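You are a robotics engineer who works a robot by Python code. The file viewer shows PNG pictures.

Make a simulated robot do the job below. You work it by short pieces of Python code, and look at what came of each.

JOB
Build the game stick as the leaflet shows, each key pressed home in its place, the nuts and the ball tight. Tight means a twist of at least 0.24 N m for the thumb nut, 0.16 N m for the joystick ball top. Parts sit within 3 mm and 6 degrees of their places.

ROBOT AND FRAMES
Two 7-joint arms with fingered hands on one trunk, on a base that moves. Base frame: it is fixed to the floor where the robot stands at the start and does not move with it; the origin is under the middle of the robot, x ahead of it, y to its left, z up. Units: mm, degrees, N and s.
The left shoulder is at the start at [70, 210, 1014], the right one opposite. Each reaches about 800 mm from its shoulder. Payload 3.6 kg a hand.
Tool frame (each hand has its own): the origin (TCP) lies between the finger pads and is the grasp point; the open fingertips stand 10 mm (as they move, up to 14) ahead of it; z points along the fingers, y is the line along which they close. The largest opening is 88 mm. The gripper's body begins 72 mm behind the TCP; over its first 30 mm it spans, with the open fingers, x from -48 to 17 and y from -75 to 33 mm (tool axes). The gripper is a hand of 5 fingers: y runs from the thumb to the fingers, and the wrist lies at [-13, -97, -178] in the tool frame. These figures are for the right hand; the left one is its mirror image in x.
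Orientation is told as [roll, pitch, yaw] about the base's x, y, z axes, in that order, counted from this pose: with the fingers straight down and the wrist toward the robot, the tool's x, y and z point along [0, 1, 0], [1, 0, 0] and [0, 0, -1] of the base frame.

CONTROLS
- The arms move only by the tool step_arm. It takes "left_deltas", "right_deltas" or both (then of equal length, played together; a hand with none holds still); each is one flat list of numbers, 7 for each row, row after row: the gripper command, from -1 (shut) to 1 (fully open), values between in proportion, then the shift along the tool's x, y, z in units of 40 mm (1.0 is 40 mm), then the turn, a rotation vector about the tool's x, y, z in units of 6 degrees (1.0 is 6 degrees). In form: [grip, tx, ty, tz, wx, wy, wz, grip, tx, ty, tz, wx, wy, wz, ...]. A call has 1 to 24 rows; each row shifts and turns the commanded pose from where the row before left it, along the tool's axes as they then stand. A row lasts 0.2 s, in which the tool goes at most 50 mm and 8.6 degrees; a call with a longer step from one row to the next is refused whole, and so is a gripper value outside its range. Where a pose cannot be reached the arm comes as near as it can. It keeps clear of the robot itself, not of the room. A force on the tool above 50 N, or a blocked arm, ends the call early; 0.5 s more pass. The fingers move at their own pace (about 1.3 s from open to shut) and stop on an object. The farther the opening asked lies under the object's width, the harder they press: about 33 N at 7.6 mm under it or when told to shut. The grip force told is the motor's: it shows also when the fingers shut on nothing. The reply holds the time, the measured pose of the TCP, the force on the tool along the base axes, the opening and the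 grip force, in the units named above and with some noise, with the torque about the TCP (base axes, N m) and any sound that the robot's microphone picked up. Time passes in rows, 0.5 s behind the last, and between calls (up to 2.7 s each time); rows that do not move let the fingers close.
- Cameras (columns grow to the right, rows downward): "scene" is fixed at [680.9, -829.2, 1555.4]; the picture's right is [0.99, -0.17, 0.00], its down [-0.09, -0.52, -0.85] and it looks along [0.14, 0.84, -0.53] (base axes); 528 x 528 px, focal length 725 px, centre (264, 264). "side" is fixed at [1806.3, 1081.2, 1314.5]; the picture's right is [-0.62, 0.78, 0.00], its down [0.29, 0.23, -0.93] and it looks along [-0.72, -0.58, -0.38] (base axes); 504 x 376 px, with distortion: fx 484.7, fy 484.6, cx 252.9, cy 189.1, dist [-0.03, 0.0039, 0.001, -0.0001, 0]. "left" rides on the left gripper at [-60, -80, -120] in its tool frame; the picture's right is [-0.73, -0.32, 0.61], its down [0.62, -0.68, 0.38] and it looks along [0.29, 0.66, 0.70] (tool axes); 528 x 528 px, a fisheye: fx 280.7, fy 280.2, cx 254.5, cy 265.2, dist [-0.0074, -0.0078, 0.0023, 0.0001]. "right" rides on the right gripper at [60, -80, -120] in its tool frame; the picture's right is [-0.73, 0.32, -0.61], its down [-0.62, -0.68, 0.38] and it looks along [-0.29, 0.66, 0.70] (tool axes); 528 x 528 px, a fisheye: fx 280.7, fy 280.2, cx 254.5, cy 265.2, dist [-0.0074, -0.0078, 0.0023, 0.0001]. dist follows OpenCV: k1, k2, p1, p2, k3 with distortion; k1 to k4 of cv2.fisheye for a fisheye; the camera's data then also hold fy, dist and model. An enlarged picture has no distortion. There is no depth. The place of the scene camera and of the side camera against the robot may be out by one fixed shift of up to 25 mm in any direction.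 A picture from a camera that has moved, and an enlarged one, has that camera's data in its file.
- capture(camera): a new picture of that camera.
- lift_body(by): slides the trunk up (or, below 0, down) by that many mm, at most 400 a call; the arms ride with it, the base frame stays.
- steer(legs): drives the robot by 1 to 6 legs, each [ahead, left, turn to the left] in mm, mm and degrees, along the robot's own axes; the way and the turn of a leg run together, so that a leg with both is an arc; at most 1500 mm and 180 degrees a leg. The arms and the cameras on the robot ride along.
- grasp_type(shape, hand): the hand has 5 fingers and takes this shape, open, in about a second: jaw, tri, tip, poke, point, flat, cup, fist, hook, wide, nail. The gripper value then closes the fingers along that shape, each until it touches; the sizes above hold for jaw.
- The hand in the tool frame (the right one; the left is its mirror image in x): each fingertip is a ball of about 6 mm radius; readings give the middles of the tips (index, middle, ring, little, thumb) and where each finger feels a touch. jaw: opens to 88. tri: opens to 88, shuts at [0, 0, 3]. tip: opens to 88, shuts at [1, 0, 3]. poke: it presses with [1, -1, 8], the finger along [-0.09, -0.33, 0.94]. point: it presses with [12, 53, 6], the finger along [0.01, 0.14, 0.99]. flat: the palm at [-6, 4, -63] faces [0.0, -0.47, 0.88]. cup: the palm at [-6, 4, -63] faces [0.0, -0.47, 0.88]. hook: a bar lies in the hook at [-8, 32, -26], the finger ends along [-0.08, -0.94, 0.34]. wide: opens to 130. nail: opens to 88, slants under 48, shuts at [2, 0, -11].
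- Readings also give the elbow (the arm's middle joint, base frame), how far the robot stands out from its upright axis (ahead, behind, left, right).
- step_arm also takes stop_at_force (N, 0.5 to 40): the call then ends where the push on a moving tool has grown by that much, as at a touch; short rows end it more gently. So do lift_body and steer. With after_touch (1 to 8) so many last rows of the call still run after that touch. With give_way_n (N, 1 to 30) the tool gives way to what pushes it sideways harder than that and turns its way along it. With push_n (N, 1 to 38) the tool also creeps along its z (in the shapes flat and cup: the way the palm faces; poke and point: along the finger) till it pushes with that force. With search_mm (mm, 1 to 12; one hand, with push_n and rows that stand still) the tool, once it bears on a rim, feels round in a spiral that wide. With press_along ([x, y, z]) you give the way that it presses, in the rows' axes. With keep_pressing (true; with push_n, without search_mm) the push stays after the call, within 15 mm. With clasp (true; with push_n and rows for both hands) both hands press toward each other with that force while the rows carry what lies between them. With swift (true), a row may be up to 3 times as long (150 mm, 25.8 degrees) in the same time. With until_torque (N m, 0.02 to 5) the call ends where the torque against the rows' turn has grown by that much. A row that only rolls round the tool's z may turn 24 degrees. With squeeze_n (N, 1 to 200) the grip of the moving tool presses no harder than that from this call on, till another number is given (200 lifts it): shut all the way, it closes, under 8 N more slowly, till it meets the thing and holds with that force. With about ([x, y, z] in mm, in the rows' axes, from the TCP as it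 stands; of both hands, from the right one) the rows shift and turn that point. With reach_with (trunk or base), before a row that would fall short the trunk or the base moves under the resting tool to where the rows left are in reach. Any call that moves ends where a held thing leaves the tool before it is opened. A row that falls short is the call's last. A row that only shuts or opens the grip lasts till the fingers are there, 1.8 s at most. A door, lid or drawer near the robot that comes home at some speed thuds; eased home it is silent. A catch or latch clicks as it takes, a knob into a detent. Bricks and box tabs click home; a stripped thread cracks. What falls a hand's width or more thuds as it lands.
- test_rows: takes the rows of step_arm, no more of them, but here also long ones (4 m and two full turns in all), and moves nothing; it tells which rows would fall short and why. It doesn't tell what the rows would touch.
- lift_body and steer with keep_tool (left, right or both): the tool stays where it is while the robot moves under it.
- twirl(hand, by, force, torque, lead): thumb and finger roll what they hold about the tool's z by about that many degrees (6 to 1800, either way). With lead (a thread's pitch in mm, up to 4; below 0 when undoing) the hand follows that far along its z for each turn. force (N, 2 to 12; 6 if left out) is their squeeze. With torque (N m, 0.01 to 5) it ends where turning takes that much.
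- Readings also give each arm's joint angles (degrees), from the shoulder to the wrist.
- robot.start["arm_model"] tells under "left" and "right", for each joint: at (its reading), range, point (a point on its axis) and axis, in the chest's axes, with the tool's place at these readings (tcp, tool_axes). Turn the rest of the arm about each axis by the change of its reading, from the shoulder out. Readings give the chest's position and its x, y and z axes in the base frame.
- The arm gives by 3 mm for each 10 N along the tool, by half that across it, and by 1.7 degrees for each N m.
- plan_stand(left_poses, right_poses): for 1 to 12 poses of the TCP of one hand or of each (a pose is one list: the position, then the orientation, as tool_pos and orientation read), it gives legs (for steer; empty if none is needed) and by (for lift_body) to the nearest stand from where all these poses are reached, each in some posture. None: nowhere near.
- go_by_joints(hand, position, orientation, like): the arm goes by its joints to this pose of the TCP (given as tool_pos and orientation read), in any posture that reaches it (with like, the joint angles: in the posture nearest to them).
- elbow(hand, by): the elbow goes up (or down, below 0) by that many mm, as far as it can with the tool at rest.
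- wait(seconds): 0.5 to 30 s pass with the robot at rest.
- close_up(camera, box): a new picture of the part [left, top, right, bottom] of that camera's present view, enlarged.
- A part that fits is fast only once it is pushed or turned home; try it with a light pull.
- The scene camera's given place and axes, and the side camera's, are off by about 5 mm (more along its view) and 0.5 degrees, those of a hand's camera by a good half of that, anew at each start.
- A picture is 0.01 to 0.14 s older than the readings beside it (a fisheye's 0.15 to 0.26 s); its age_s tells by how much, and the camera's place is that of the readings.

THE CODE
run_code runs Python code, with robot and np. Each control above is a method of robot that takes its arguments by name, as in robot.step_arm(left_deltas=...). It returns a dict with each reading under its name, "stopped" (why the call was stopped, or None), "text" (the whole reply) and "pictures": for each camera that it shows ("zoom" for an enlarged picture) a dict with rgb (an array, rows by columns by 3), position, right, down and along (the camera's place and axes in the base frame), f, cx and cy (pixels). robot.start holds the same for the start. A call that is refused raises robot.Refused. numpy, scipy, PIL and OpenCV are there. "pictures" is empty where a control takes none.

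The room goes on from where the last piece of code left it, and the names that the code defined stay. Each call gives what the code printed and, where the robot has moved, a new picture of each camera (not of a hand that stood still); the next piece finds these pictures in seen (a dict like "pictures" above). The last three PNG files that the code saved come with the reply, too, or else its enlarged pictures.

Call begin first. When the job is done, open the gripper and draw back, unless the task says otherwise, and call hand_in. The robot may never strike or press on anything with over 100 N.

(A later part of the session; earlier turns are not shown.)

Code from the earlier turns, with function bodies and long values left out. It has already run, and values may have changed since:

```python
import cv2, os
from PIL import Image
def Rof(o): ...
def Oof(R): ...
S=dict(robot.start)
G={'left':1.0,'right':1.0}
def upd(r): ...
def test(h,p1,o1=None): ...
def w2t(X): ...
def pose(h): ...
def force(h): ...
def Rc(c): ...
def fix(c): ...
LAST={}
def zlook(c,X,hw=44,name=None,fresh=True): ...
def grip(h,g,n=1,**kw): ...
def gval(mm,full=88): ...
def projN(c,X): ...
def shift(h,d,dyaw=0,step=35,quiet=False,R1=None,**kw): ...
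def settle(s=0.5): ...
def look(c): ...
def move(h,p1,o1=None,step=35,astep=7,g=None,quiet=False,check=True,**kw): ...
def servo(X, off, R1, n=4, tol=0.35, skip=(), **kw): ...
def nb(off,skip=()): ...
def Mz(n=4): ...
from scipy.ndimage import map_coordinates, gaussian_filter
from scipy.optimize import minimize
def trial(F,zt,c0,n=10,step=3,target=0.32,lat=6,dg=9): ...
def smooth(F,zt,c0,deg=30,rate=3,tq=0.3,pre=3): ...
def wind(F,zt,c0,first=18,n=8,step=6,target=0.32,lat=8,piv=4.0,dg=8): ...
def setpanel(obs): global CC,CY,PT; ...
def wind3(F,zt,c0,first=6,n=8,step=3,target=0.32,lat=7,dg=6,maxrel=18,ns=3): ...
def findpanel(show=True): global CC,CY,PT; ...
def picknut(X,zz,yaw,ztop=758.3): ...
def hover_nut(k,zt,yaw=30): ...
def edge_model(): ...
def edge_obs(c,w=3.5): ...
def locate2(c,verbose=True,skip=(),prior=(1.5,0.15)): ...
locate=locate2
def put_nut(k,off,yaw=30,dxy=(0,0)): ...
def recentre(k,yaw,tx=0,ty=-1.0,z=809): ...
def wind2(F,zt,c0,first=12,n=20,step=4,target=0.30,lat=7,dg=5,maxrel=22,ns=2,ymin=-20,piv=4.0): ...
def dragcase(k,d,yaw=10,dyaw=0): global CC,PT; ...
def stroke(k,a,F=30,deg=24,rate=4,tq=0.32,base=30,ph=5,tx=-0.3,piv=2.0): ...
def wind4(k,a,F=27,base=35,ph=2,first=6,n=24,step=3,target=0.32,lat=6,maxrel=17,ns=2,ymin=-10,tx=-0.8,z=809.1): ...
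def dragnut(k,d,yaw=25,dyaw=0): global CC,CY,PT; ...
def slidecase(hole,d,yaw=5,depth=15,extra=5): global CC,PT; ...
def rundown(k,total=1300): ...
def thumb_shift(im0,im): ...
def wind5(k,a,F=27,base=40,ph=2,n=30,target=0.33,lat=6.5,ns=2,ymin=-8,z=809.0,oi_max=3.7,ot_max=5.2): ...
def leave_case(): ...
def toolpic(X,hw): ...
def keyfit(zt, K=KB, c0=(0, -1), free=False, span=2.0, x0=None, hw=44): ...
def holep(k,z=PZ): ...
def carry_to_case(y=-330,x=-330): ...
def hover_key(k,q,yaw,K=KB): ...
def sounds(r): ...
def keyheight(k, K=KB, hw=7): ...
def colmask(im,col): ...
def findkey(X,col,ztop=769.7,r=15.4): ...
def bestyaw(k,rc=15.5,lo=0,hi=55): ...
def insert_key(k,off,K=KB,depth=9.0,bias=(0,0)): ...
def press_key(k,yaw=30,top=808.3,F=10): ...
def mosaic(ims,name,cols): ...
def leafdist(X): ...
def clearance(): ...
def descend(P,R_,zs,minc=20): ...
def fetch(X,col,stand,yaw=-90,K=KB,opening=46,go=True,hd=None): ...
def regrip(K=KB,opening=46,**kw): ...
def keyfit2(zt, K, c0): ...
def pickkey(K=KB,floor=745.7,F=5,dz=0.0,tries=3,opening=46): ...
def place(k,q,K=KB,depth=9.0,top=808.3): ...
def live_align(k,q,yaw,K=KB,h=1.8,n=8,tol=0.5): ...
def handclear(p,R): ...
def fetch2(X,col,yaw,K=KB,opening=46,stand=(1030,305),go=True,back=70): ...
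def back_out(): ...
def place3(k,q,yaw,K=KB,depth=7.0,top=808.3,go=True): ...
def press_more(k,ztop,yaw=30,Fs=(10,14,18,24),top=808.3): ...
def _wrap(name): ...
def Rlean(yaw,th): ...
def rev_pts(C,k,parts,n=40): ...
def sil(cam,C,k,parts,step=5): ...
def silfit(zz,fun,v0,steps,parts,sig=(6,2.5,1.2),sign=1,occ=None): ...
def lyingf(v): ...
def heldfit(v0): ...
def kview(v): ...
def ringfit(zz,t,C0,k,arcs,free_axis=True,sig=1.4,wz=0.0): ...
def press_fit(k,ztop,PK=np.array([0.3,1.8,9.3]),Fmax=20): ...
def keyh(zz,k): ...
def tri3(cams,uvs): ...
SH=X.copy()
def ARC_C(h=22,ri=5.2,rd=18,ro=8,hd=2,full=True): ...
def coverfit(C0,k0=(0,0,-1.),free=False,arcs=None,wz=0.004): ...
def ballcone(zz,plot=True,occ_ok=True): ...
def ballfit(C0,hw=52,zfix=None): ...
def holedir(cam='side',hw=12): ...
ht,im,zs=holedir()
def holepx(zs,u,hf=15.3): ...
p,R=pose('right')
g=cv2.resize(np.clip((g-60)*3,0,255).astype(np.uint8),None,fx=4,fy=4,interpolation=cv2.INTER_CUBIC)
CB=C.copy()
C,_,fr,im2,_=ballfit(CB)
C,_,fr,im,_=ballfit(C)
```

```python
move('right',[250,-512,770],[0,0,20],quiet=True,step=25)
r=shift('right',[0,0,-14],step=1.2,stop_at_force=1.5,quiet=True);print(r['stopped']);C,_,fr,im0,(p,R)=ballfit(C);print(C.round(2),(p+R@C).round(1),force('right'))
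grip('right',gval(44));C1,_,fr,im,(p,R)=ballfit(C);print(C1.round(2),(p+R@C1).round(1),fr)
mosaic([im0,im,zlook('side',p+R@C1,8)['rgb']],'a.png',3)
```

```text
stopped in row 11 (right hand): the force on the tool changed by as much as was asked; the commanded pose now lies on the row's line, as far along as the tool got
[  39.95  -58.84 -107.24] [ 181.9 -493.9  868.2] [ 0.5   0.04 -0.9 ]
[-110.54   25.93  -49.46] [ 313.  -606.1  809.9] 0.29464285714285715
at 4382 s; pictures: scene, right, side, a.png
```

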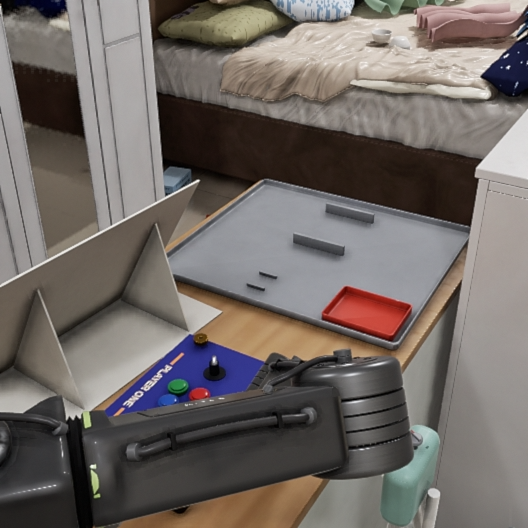

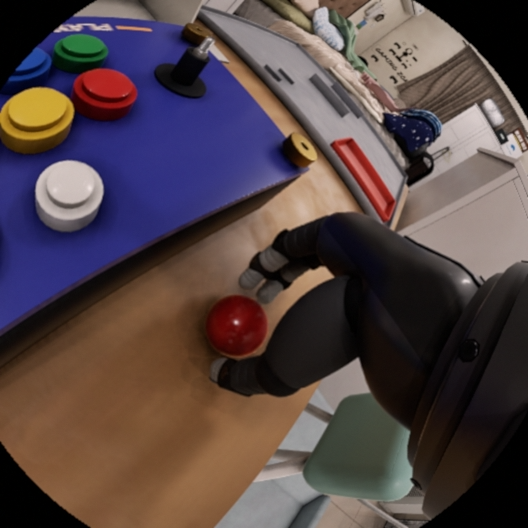

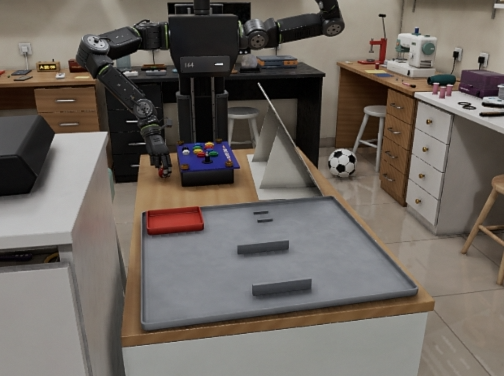

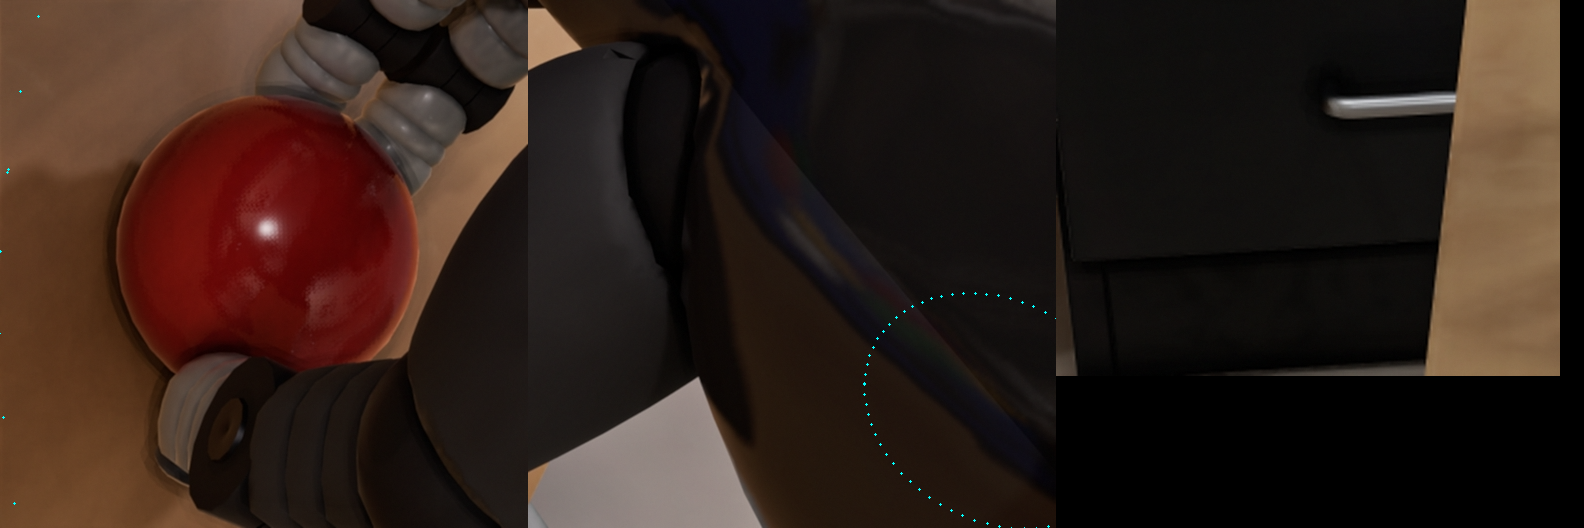

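```python
RB2=17.3
def ballfit(C0,hw=52,zfix=None,wz=0.002,span=2.4):
    C0=np.array(C0,float);c=look('right');p,R=c['tool'];zz,t=toolpic(p+R@C0,hw)
    g=np.log(zz['rgb'].astype(float)+12);gx=gaussian_filter(g,(1.5,1.5,0),order=(0,1,0));gy=gaussian_filter(g,(1.5,1.5,0),order=(1,0,0))
    o=t['position'];los=(C0-o)/np.linalg.norm(C0-o);e1=np.cross(t['down'],los);e1/=np.linalg.norm(e1);e2=np.cross(los,e1)
    an=np.radians(np.r_[np.arange(135,372,3)])
    def pts(v):
        C=C0+v[0]*e1+v[1]*e2+v[2]*los;d=C-o;L=np.linalg.norm(d);d/=L;a=np.arcsin(RB2/L);a1=e1-(e1@d)*d;a1/=np.linalg.norm(a1);a2=np.cross(d,a1)
        u=projN(t,o+100*(np.cos(a)*d+np.sin(a)*(np.outer(np.cos(an),a1)+np.outer(np.sin(an),a2))));n=u-projN(t,C[None]);return u,n/np.linalg.norm(n,axis=1)[:,None],C
    def sc(v):
        u,n,C=pts(v);d=0
        for ch in range(3): d=d+(map_coordinates(gx[...,ch],u.T[::-1],order=1)*n[:,0]+map_coordinates(gy[...,ch],u.T[::-1],order=1)*n[:,1])**2
        return -np.mean(np.sqrt(np.sqrt(d)+1e-4))+wz*v[2]**2
    st_=sorted([(sc(v),tuple(v)) for v in [np.array([x,y,z]) for x in np.arange(-span,span+.01,.3) for y in np.arange(-span,span+.01,.3) for z in(-2.,0,2)]])[:5]
    b=min([minimize(sc,np.array(v),method='Nelder-Mead',options=dict(initial_simplex=np.array(v)+np.r_[np.zeros((1,3)),np.diag([.3,.3,1.5])],xatol=.02,fatol=1e-5,maxfev=300)) for s,v in st_],key=lambda r:r.fun)
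    u,n,C=pts(b.x);im=zz['rgb'].copy()
    for w in u: cv2.circle(im,(int(round(w[0])),int(round(w[1]))),1,(0,255,255),-1)
    ax=C-o;C2=C if zfix is None else o+ax*(zfix-o[2])/ax[2]
    return C,C2,-b.fun,im,zz['tool']
p,R=pose('right');print(p)
C,C2,s,im,(p,R)=ballfit([0.6,-1.4,3],zfix=p[2]-755.8);print(C.round(2),C2.round(2),s,(p+R@C).round(1))
mosaic([im,zlook('side',p+R@C+[0,0,10],8)['rgb']],'a.png',2)
```

```text
[ 250.42 -511.35  760.2 ]
[ 0.85 -1.37  4.03] [ 0.67 -1.14  4.4 ] 0.46208606423735005 [ 248.3 -511.6  756. ]
at 4382 s; pictures: a.png
```

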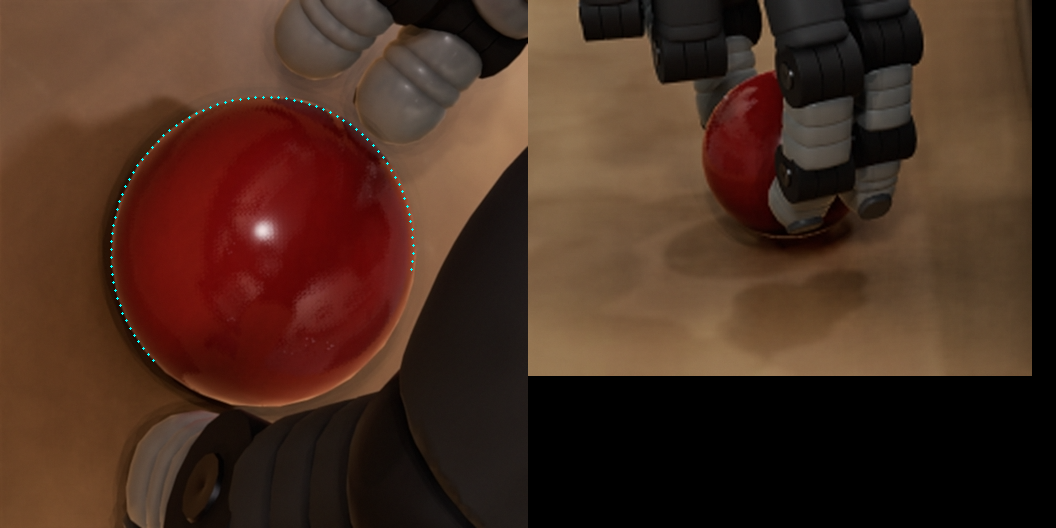

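```python
BT=p+R@C
shift('right',[0,0,30],quiet=True,step=10);move('right',[255,-500,870],[0,0,20],quiet=True)
move('right',[SH[0],SH[1],858],[0,0,20],quiet=True)
for yw in(50,70,85,60,30,0,-20,-35,-50,-10,20):
    t=test('right',np.array([SH[0],SH[1],858.]),Rof([0,0,yw])).split('\n')[0]
    pr=np.array([SH[0],SH[1],840.]);hc=min(handclear(pr,Rof([0,0,yw])))
    if t.startswith('every') and hc>15: move('right',[SH[0],SH[1],858],[0,0,yw],quiet=True);print(yw,S['right_joint angles'],np.round(clearance()),hc,w2t(S['right_elbow']).round())
    else: print(yw,t[:160],hc)
```

```text
50 [93.0, 25.5, -116.6, 79.4, 95.8, -28.6, 2.8] [208. 115.] 110 [  40. -645. 1150.]
70 [83.9, 25.2, -101.6, 69.0, 112.5, -42.5, -38.2] [220. 108.] 104 [  38. -644. 1112.]
85 [80.0, 21.0, -94.6, 58.2, 118.5, -55.5, -60.1] [219. 104.] 103 [  46. -623. 1095.]
60 [87.0, 25.8, -107.9, 73.6, 106.3, -35.0, -21.0] [213. 108.] 107 [  39. -648. 1128.]
30 [96.8, 22.7, -122.7, 84.6, 67.4, -31.3, 51.4] [185. 122.] 117 [  43. -634. 1176.]
0 [95.8, 18.1, -120.0, 87.0, 54.9, -53.6, 89.1] [138.  78.] 75 [  51. -610. 1170.]
-20 [93.6, 13.1, -117.2, 82.5, 57.3, -67.9, 103.8] [104.  54.] 52 [  58. -586. 1158.]
-35 [91.7, 8.9, -115.9, 76.7, 60.4, -76.4, 113.2] [82. 45.] 40 [  59. -559. 1154.]
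-50 [95.8, 1.0, -124.0, 68.5, 74.8, -78.5, 123.3] [61. 40.] 36 [  59. -521. 1168.]
-10 [96.7, 14.1, -121.8, 85.0, 56.9, -59.6, 98.6] [119.  64.] 62 [  55. -590. 1174.]
20 [96.1, 21.1, -122.7, 86.0, 58.7, -37.1, 68.5] [170. 109.] 106 [  46. -628. 1178.]
at 4402 s; pictures: scene, right, side
```

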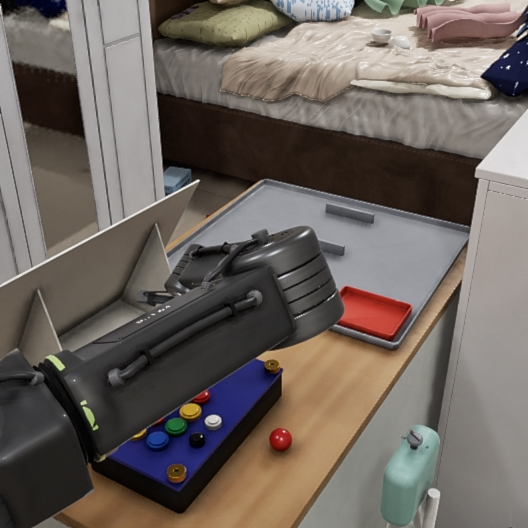

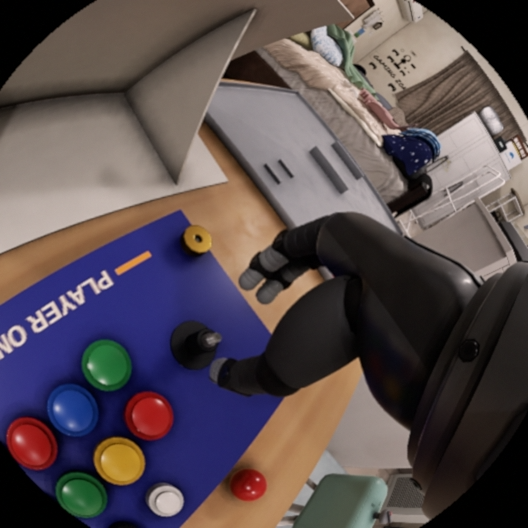

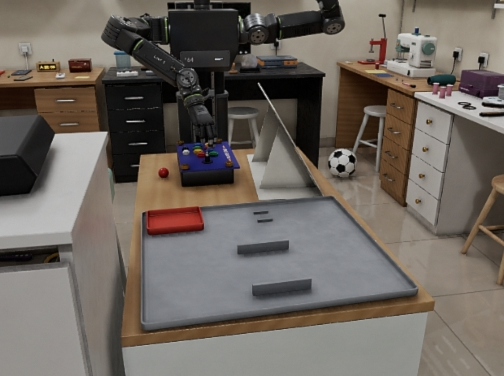

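```python
move('right',[255,-505,860],[0,0,20],quiet=True);grip('right',gval(46))
move('right',[BT[0],BT[1],790],[0,0,20],quiet=True)
Bw=BT.copy();Bw[2]=755.9
for zt in(770,759,759,759,759):
    p,R=look('right')['tool'];C0=R.T@(Bw-p)
    C,C2,s,im,(p,R)=ballfit(C0,zfix=C0[2]);print('ball in tool',C.round(2),C2.round(2),'s %.2f'%s,(p+R@C).round(1));Bw[:2]=(p+R@C2)[:2]
    d=R@np.array([C2[0]+0.3,C2[1]+0.9,0]);d[2]=zt-p[2]
    if np.hypot(*d[:2])<0.7 and abs(d[2])<0.9 and zt==759: break
    shift('right',d,quiet=True,stop_at_force=2.5,step=5)
    if S['stopped']: break
grip('right',-1,squeeze_n=7);grip('right',-1,n=3);print(S['right_touch'],S['right_finger_gap'])
C,C2,s,im0,(p,R)=ballfit(C2,zfix=C2[2]);print(C.round(2),C2.round(2),s)
shift('right',[0,0,20],quiet=True,step=8);move('right',[255,-500,875],[0,0,20],quiet=True,step=25)
move('right',[SH[0],SH[1],868],[0,0,70],quiet=True,step=25)
CB,C3,s,im,_=ballfit(C2,zfix=C2[2]);print(CB.round(2),C3.round(2),s);mosaic([im0,im],'a.png',2)
```

```text
ball in tool [ 0.34  1.34 33.6 ] [-0.12  1.93 34.8 ] s 0.44 [ 248.5 -512.   757.1]
ball in tool [ 0.76 -1.15 13.05] [ 0.66 -1.02 13.3 ] s 0.44 [ 249.7 -511.3  756.1]
ball in tool [-0.25 -0.73  3.16] [-0.53 -0.37  3.75] s 0.46 [ 249.4 -511.2  756.5]
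[[5.6, 15.5, 3.7], [-6.1, 15.7, 3.7], None, None, [0.2, -16.8, 2.3]] 27.4
[-0.64 -0.5   3.33] [-0.85 -0.24  3.75] 0.45368335095460416
[-0.36 -0.51  3.63] [-0.42 -0.44  3.75] 0.45440112136663563
at 4417 s; pictures: scene, right, side, a.png
```

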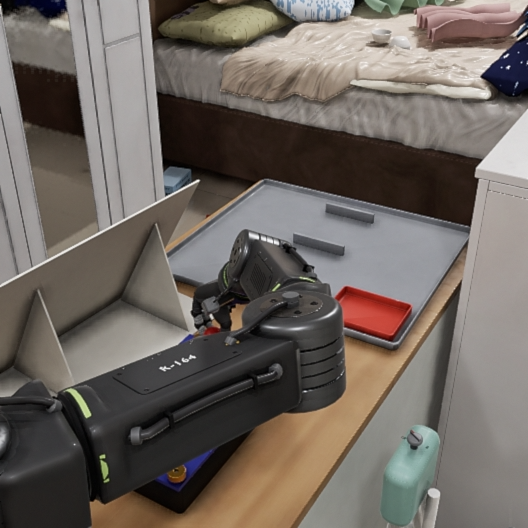

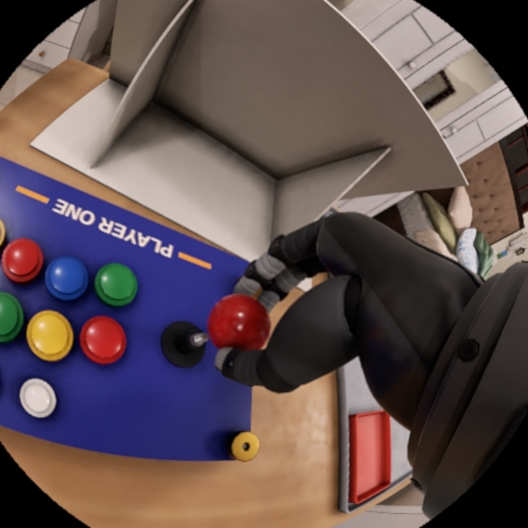

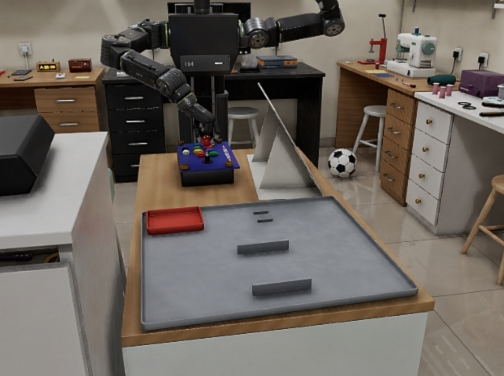

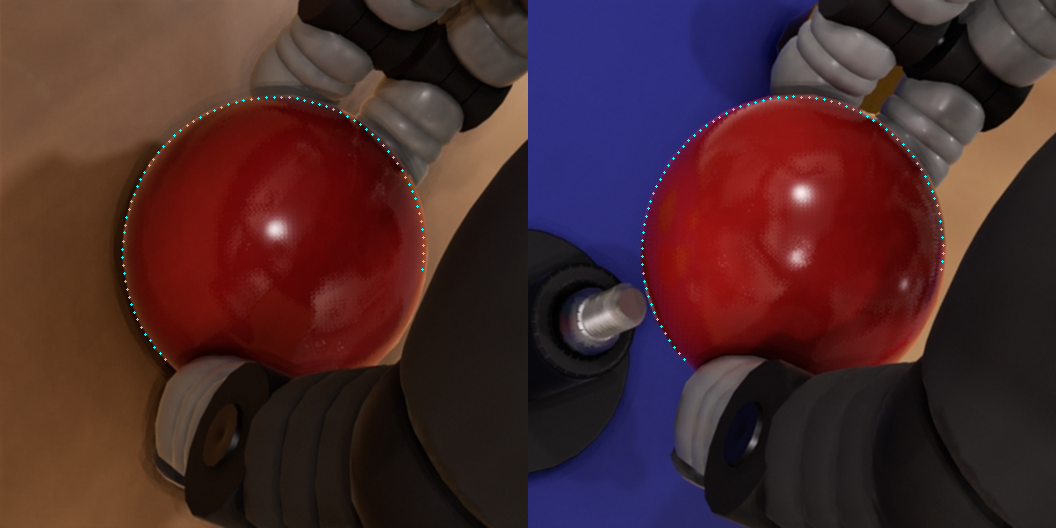

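```python
def corrz(zz,c):
    raw=fix(LAST['right']);Rc_=Rc(c)@Rc(raw).T;z2=dict(zz);z2['position']=c['position']
    for n_ in('right','down','along'): z2[n_]=Rc_@zz[n_]
    return z2
c=locate(look('right'));z2=corrz(zlook('right',SH,20),c);imS=z2['rgb'].copy();t=np.linspace(0,6.28,24)
for u in projN(z2,np.c_[SH[0]+2.3*np.cos(t),SH[1]+2.3*np.sin(t),0*t+SH[2]]): cv2.circle(imS,(int(round(u[0])),int(round(u[1]))),1,(0,255,255),-1)
HO=CB+[0,0,15.5]
c=servo(SH+[0,0,2.2],HO,[0,0,70],tol=0.4,n=6,stop_at_force=2.5)
C,_,s,im,_=ballfit(CB);print(C.round(2),s)
mosaic([imS,im,zlook('side',SH+[0,0,12],7)['rgb']],'a.png',3)
```

```text
locate2 [ 1.23  0.11 -1.25 -0.03 -0.07  0.08] 89 {np.str_('y1'): 49, np.str_('x1'): 8, np.str_('y0'): 32}
err [ -3.04  -0.22 -15.86] ori [ 0.1 -0.6 69.9]
err [-1.18 -0.01  0.  ] ori [-0.1  0.2 69.9]
err [-0.32  0.45  0.4 ] ori [-0.1  0.2 69.8]
err [0.22 0.62 0.23] ori [-0.1  0.2 69.9]
err [ 1.41 -0.21  0.26] ori [ 0.4 -0.1 70.3]
err [-1.12 -0.35 -0.96] ori [-0.3 -0.  69.8]
end [0.14 0.18 0.12]
[-0.25 -0.69  3.19] 0.4362765706244011
at 4425 s; pictures: scene, right, side, a.png
```

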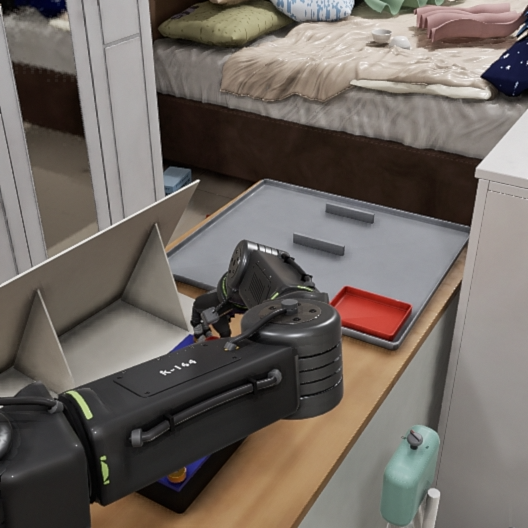

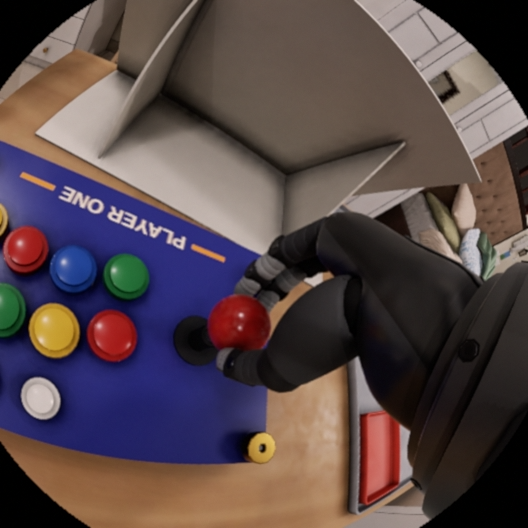

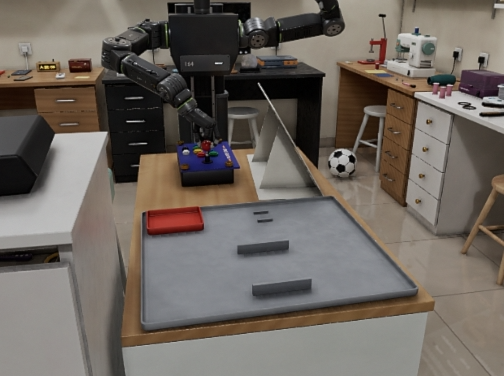

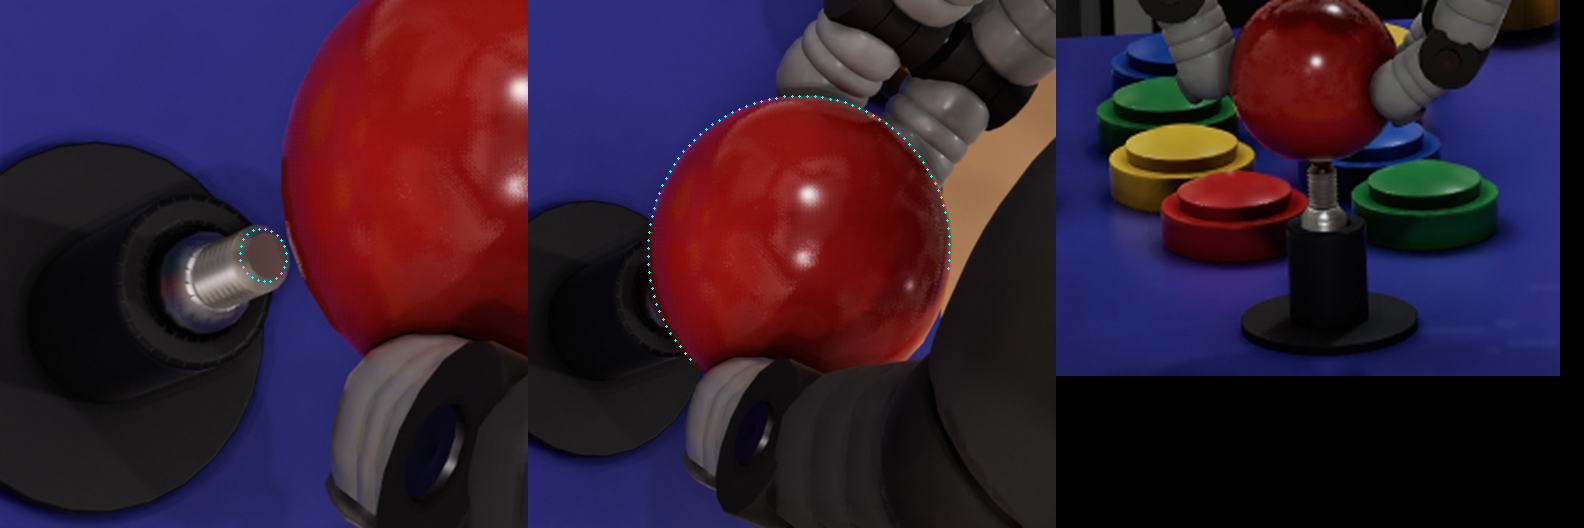

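```python
r=shift('right',[0,0.2,-11],step=1.0,stop_at_force=2,quiet=True);print(r['stopped']);c=nb(HO)
C,_,s,im,_=ballfit(CB);print(C.round(2),s);p,R=c['tool'];print('ball centre',(p+R@C).round(2),'flat below tip by %.1f'%(SH[2]-((p+R@C)[2]-15.5)))
mosaic([im,zlook('side',SH+[0,0,12],7)['rgb']],'a.png',2)
```

```text
stopped in row 10 (right hand): the force on the tool changed by as much as was asked; the commanded pose now lies on the row's line, as far along as the tool got
pt [ 285.53 -371.12  827.17] F [ 0.62 -0.81  0.24] M [-0.01, -0.01, -0.02] gap 26.4 [6.7, 15.6, 3.6] [-0.1, -17.6, 2.8]
[-0.08 -0.66  3.37] 0.43946572310911763
ball centre [ 285.2  -371.19  842.93] flat below tip by 4.0
at 4428 s; pictures: scene, right, side, a.png
```

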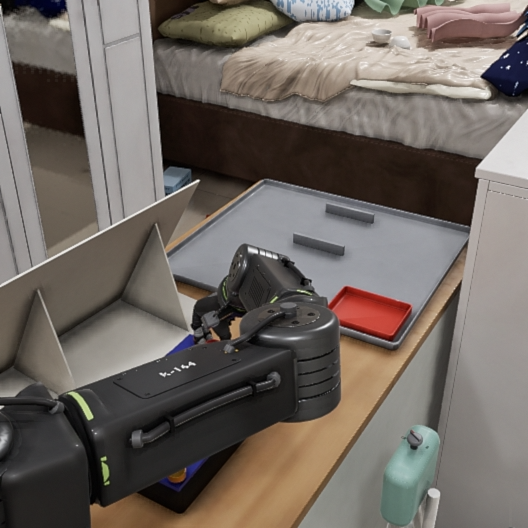

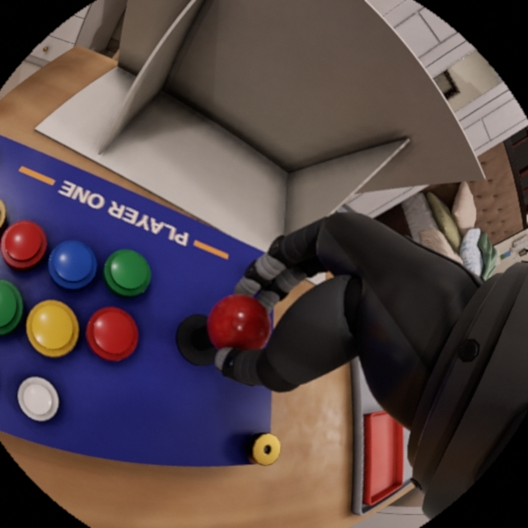

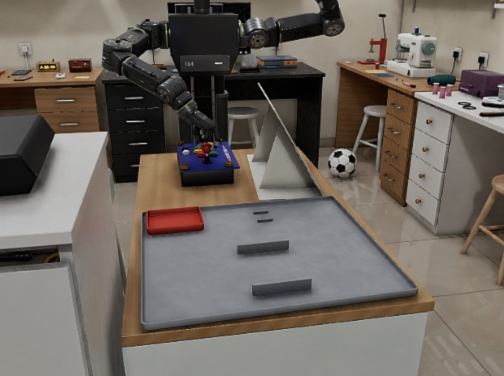

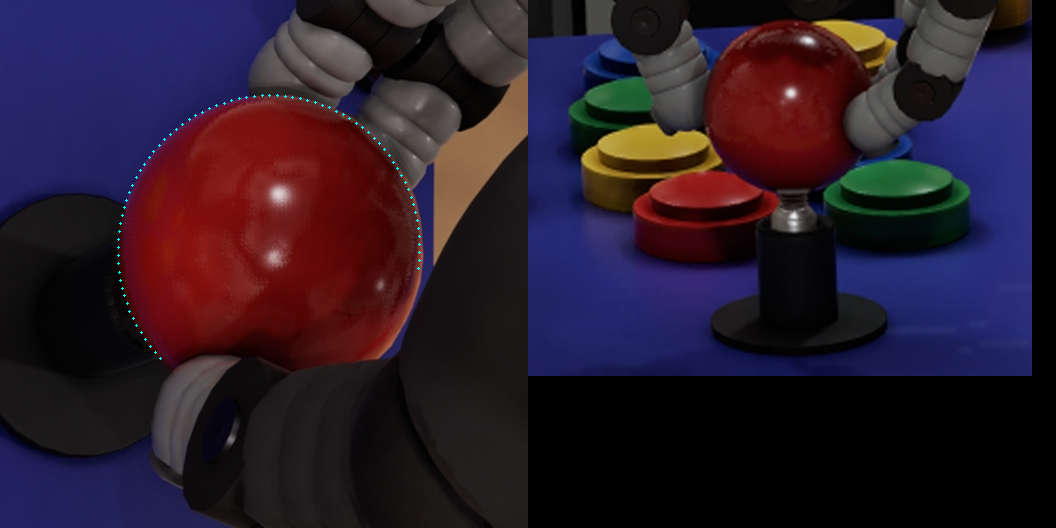

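```python
def ballz():
    zs=zlook('side',SH+[0,0,8],7);ax,a,im,fr=ballcone(zs);o=zs['position'];t=(SH[0]-o[0])/ax[0];return (o+ax*t)[2],zs
z0,zs0=ballz();print('ball z (side cam)',z0)
AB=[float(C[0]),float(C[1]),0.]
for i in range(3):
    r=upd(robot.step_arm(right_deltas=[G['right'],0,0,0,0,0,33/6/6]*6,about=AB,push_n=2.5));m=Mz(2)
    print(r['stopped'],Oof(pose('right')[1]).round(1),'M',m[:3].round(2),'F',m[3:].round(1));c=nb(HO)
z1,zs1=ballz();print('ball z',z1);C,_,s,im,_=ballfit(CB);print(C.round(2),s)
mosaic([im,zs0['rgb'],zs1['rgb']],'a.png',3)
```

```text
ball z (side cam) 864.4520207430039
None [ 0.1  0.1 37.1] M [-0.   -0.01  0.01] F [-0.6 -1.3  2.1]
pt [ 285.62 -371.36  826.65] F [-0.2  -1.27  2.27] M [0.01, -0.04, 0.03] gap 26.3 [7.3, 15.0, 4.0] [-0.4, -18.2, 3.8]
None [0.2 0.2 4.2] M [0.01 0.   0.02] F [-0.9 -1.3  2.1]
pt [ 285.74 -371.43  826.76] F [-0.73 -1.01  2.37] M [0.0, 0.02, 0.05] gap 26.2 [6.4, 14.7, 4.6] [0.9, -17.9, 3.1]
None [ -0.1   0.1 -28.8] M [-0.    0.    0.03] F [-0.9 -1.7  2.2]
pt [ 285.35 -371.55  826.95] F [-1.07 -1.5   2.17] M [-0.01, -0.03, 0.06] gap 26.2 [6.7, 14.7, 3.5] [0.2, -18.6, 3.1]
ball z 895.1863402344759
[ 0.16 -1.73  1.6 ] 0.5058433512895679
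at 4438 s; pictures: scene, right, side, a.png
```

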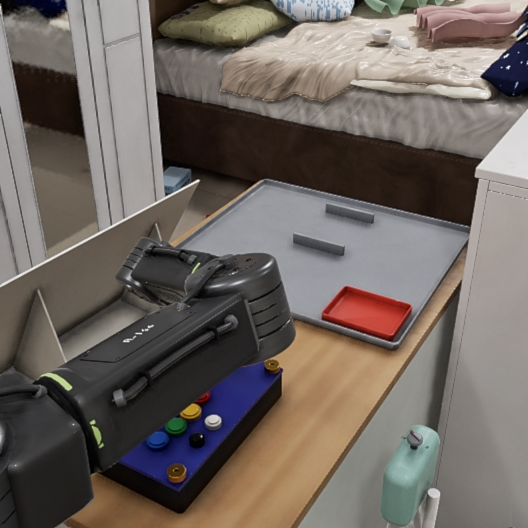

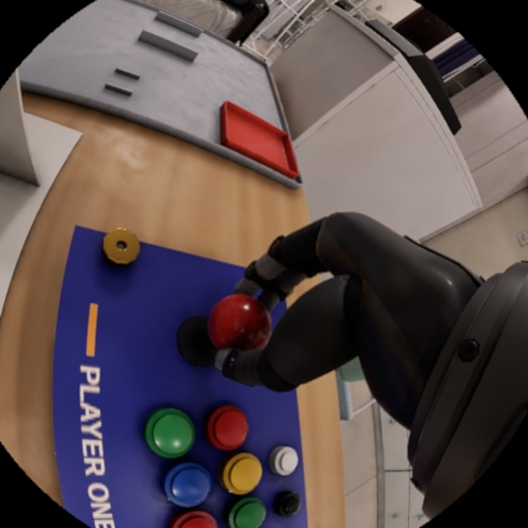

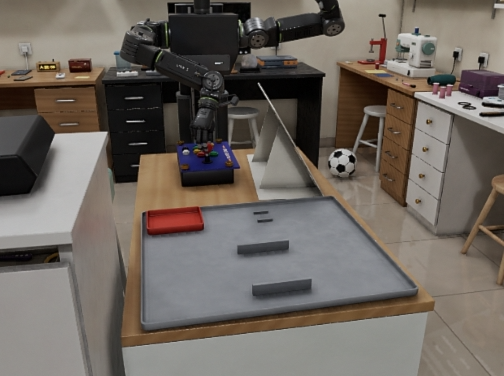

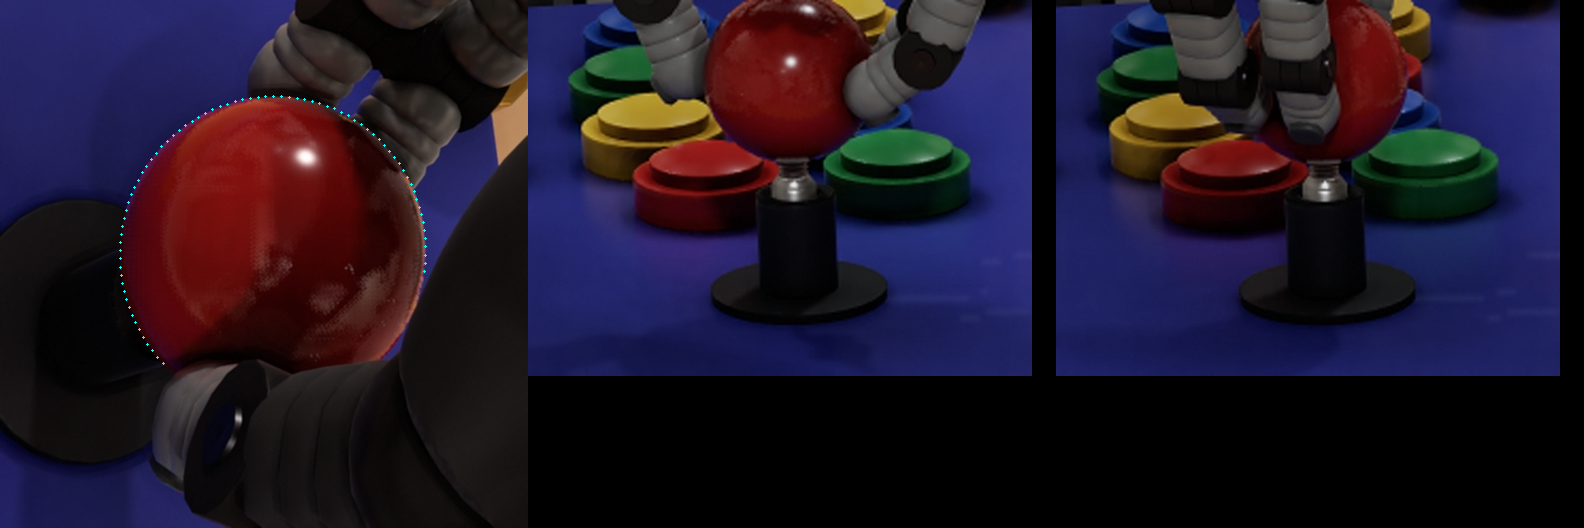

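```python
BOFF=np.array([-0.3,-0.9,3.2]);ZB=842.5;TURNED=99.
def regrip(yaw=80,F=6,n=3):
    global ZB
    grip('right',gval(45))
    p,R=pose('right');Rb=Rof([0,0,yaw]);move('right',p+R@BOFF-Rb@BOFF,Rb,quiet=True,astep=8)
    for i in range(n):
        c=locate(look('right'),verbose=False);p,R=c['tool'];C0=R.T@(np.array([SH[0],SH[1],ZB])-p)
        C,C2,s,im,_=ballfit(C0,zfix=C0[2],wz=0.003,span=3.0)
        o=np.array([58.5,-74.7,-119.5]);u=R@(C-o);O=p+R@o;t=((SH[:2]-O[:2])@u[:2])/(u[:2]@u[:2]);X=O+u*t
        e=R@(C2-BOFF)
        if (np.hypot(*e[:2])<0.7 and abs(e[2])<1.2) or i==n-1: break
        shift('right',e,quiet=True)
    print('regrip: ball in tool',C2.round(1),'s %.2f'%s,'ball at',X.round(1),'corr' in c);assert s>0.33 and np.hypot(*e[:2])<1.8
    grip('right',-1,squeeze_n=F);grip('right',-1,n=2);return C2,im
def stroke(deg=110,F=6,ut=0.09):
    global ZB,TURNED
    C2,im=regrip(80,F);y0=Oof(pose('right')[1])[2];m0=Mz(2)
    n=int(np.ceil(deg/5.5));r=upd(robot.step_arm(right_deltas=[G['right'],0,0,deg/360/40/n,0,0,deg/6/n]*n,about=[float(C2[0]),float(C2[1]),0.],until_torque=ut))
    m=Mz(3);y1=Oof(pose('right')[1])[2];TURNED+=y0-y1;ZB-=(y0-y1)/360
    print('turned %.0f total %.0f'%(y0-y1,TURNED),'| stop',r['stopped'] and r['stopped'][:70],'| M0',m0[:3].round(2),'M',m[:3].round(2),'F',m[3:].round(1),[t is not None for t in S['right_touch']]);return r,m,im
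ims=[]
for j in range(3):
    r,m,im=stroke();ims.append(zlook('side',SH+[0,0,8],7)['rgb'])
    if r['stopped'] or m[2]>0.07 or np.hypot(m[3],m[4])>5: break
mosaic(ims,'a.png',3)
```

```text
regrip: ball in tool [ 0.4 -1.   2.6] s 0.52 ball at [ 285.3 -371.5  843.9] True
turned 110 total 209 | stop None | M0 [0. 0. 0.] M [0.01 0.01 0.03] F [-0.8 -0.8  0.5] [True, True, False, False, True]
regrip: ball in tool [ 0.3 -1.   3.1] s 0.51 ball at [ 285.6 -371.8  844. ] True
turned 110 total 318 | stop None | M0 [-0.05  0.05 -0.01] M [0.01 0.04 0.06] F [-1.  -1.2  1.7] [True, True, False, False, True]
regrip: ball in tool [ 0.3 -0.9  3.2] s 0.51 ball at [ 285.5 -371.8  843.6] True
turned 110 total 428 | stop None | M0 [ 0.   -0.01  0.01] M [0.01 0.   0.05] F [-0.5 -0.7  0.1] [True, True, False, False, True]
at 4489 s; pictures: scene, side, a.png
```

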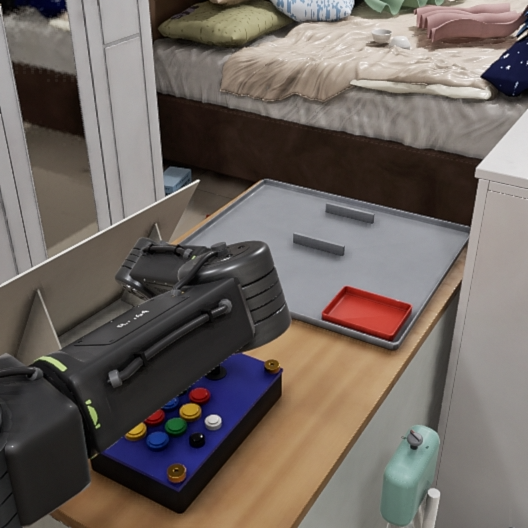

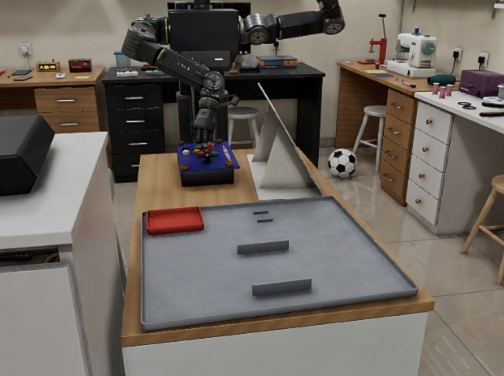

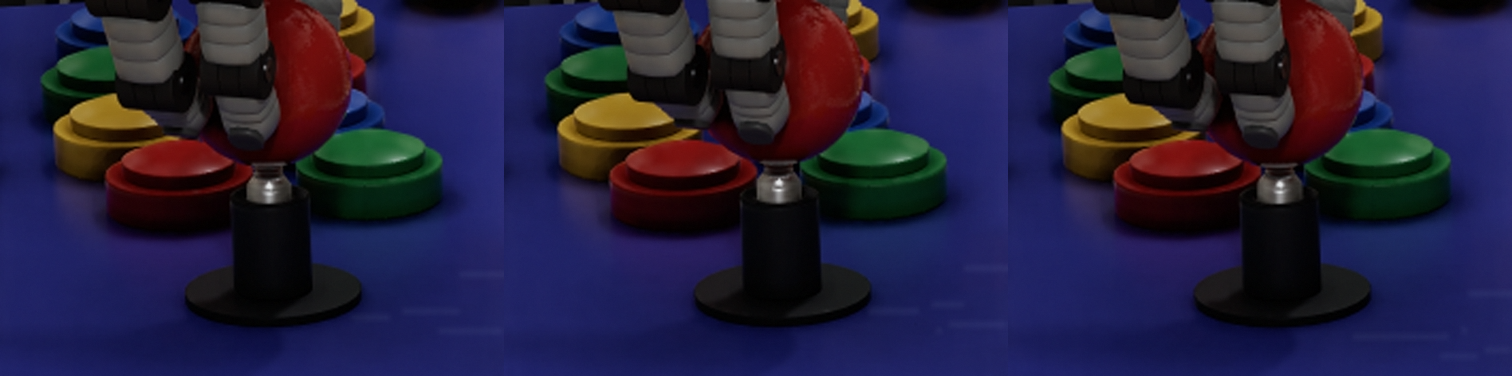

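```python
def gap(im):
    f=im.astype(float);g=gaussian_filter(f,(0.7,1.5,0))
    # disc's front edge
    x0=264
    col=g[300:345,x0+4:x0+14,2].mean(1);d=np.gradient(col);i=np.argmax(d);yd=300+i+0.5*(d[i-1]-d[i+1])/(d[i-1]-2*d[i]+d[i+1])
    col=(g[140:200,x0-2:x0+14,1]).mean(1);d=np.gradient(col);i=np.argmax(d[:40]>0.5*d[:40].max());i=i+np.argmax(d[i:i+4]);yb=140+i+0.5*(d[i-1]-d[i+1])/(d[i-1]-2*d[i]+d[i+1])
    return round(yd,1),round(yb,1),round((yd-yb)/4.55,2)
allims=[zs0['rgb'],zs1['rgb']]+ims
for im in allims: print(gap(im))
mosaic([cv2.resize(im[130:230,215:325],None,fx=3,fy=3,interpolation=cv2.INTER_CUBIC) for im in allims],'a.png',5)
```

```text
(np.float64(324.6), np.float64(157.8), np.float64(36.66))
(np.float64(324.7), np.float64(159.9), np.float64(36.23))
(np.float64(326.8), np.float64(162.2), np.float64(36.18))
(np.float64(326.8), np.float64(160.4), np.float64(36.58))
(np.float64(327.1), np.float64(163.6), np.float64(35.93))
at 4489 s; pictures: a.png
```

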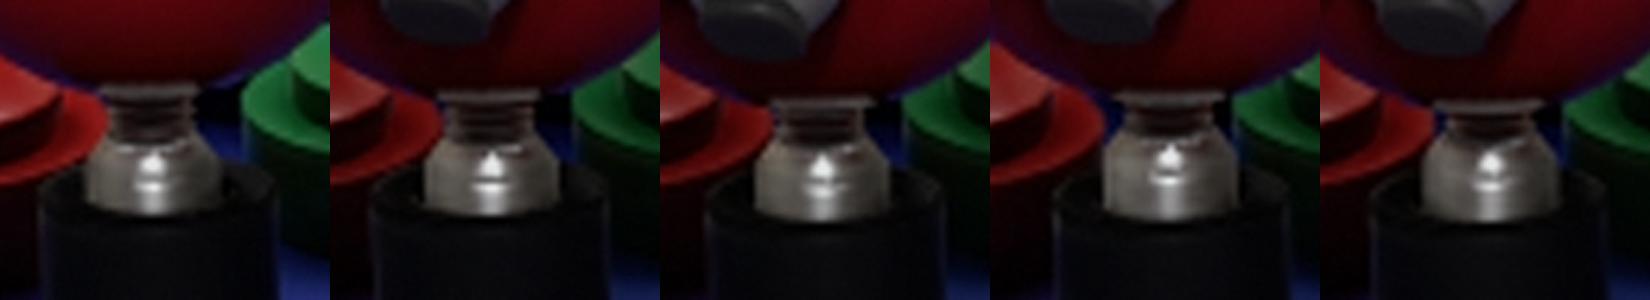

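```python
ims=[]
for j in range(6):
    r,m,im=stroke();ims.append(zlook('side',SH+[0,0,8],7)['rgb'])
    if r['stopped'] or m[2]>0.085 or np.hypot(m[3],m[4])>5: break
mosaic([cv2.resize(im[130:230,215:325],None,fx=2.4,fy=2.4,interpolation=cv2.INTER_CUBIC) for im in ims],'a.png',6)
```

```text
regrip: ball in tool [-0.3 -0.4  4. ] s 0.51 ball at [ 285.5 -371.7  843.3] True
turned 110 total 538 | stop None | M0 [-0.01 -0.01  0.01] M [-0.01 -0.03 -0.03] F [-1.  -1.8  2.6] [True, True, False, False, True]
regrip: ball in tool [-0.  -0.9  2.8] s 0.51 ball at [ 285.6 -371.8  843.3] True
turned 110 total 648 | stop None | M0 [-0.02  0.01  0.02] M [0.   0.04 0.03] F [-1.6 -1.7  1.8] [True, True, False, False, True]
regrip: ball in tool [-0.5 -0.3  3.1] s 0.51 ball at [ 285.5 -371.7  842.7] True
turned 110 total 758 | stop None | M0 [ 0.    0.01 -0.02] M [0.   0.03 0.05] F [-0.5 -1.4  0.4] [True, True, False, False, True]
regrip: ball in tool [-0.3 -1.1  3.3] s 0.51 ball at [ 285.5 -371.7  842.2] True
turned 110 total 867 | stop None | M0 [0.01 0.   0.01] M [-0.04 -0.    0.04] F [-0.7 -0.9  0.2] [True, True, False, False, True]
regrip: ball in tool [-0.  -0.3  4.3] s 0.51 ball at [ 285.4 -371.6  842. ] True
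turned 110 total 977 | stop None | M0 [-0.01 -0.    0.  ] M [-0.01  0.01  0.04] F [-0.8 -1.3  1.8] [True, True, False, False, True]
regrip: ball in tool [ 0.1 -1.3  3.4] s 0.51 ball at [ 285.5 -371.7  841.7] True
turned 110 total 1087 | stop None | M0 [-0.01 -0.02 -0.02] M [ 0.   -0.01  0.03] F [-0.6 -0.8  0.1] [True, True, False, False, True]
at 4585 s; pictures: scene, side, a.png
```

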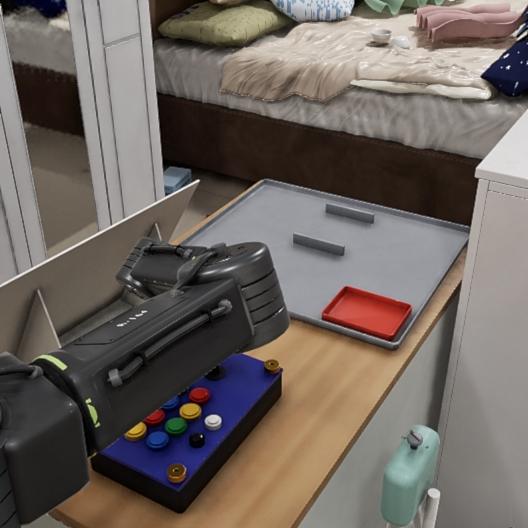

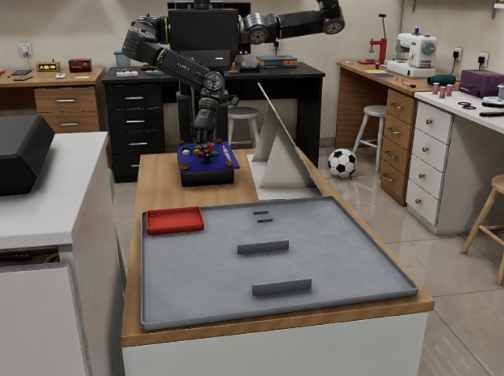

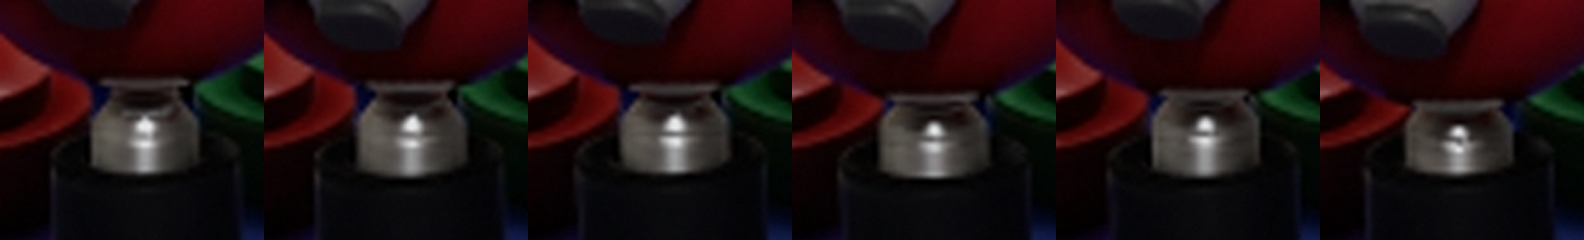

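```python
ims=[]
for j in range(6):
    r,m,im=stroke();ims.append(zlook('side',SH+[0,0,8],7)['rgb'])
    if r['stopped'] or m[2]>0.085 or np.hypot(m[3],m[4])>5: break
mosaic([cv2.resize(im[130:230,215:325],None,fx=2.4,fy=2.4,interpolation=cv2.INTER_CUBIC) for im in ims],'a.png',6)
```

```text
regrip: ball in tool [-0.7 -0.4  3.4] s 0.51 ball at [ 285.4 -371.6  841.6] True
turned 110 total 1197 | stop None | M0 [0.01 0.01 0.01] M [0.01 0.02 0.02] F [-0.5 -0.8  0.2] [True, True, False, False, True]
regrip: ball in tool [-0.3 -1.4  3.8] s 0.51 ball at [ 285.5 -371.7  841.2] True
turned 110 total 1307 | stop None | M0 [0.02 0.02 0.02] M [0.01 0.04 0.01] F [-0.7 -1.4  1.3] [True, True, False, False, True]
regrip: ball in tool [-0.1 -0.6  3.3] s 0.51 ball at [ 285.5 -371.7  841. ] True
turned 110 total 1417 | stop None | M0 [-0.04 -0.    0.  ] M [0.   0.06 0.06] F [-0.9 -1.5  1.8] [True, True, False, False, True]
regrip: ball in tool [-1.  -1.   4.2] s 0.51 ball at [ 285.4 -371.6  840.6] True
turned 110 total 1527 | stop None | M0 [-0.02  0.01  0.  ] M [0.   0.01 0.05] F [-1.  -1.2  1.4] [True, True, False, False, True]
regrip: ball in tool [-0.5 -0.7  3.4] s 0.51 ball at [ 285.4 -371.6  840.4] True
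turned 110 total 1637 | stop None | M0 [-0.01  0.01 -0.02] M [0.   0.03 0.03] F [-1.  -1.4  2.1] [True, True, False, False, True]
regrip: ball in tool [-0.2 -1.1  3.5] s 0.51 ball at [ 285.6 -371.8  840.1] True
turned 110 total 1746 | stop None | M0 [-0.01  0.01  0.  ] M [0.02 0.01 0.01] F [-0.1 -0.8  0.2] [True, True, False, False, True]
at 4678 s; pictures: scene, right, side, a.png
```

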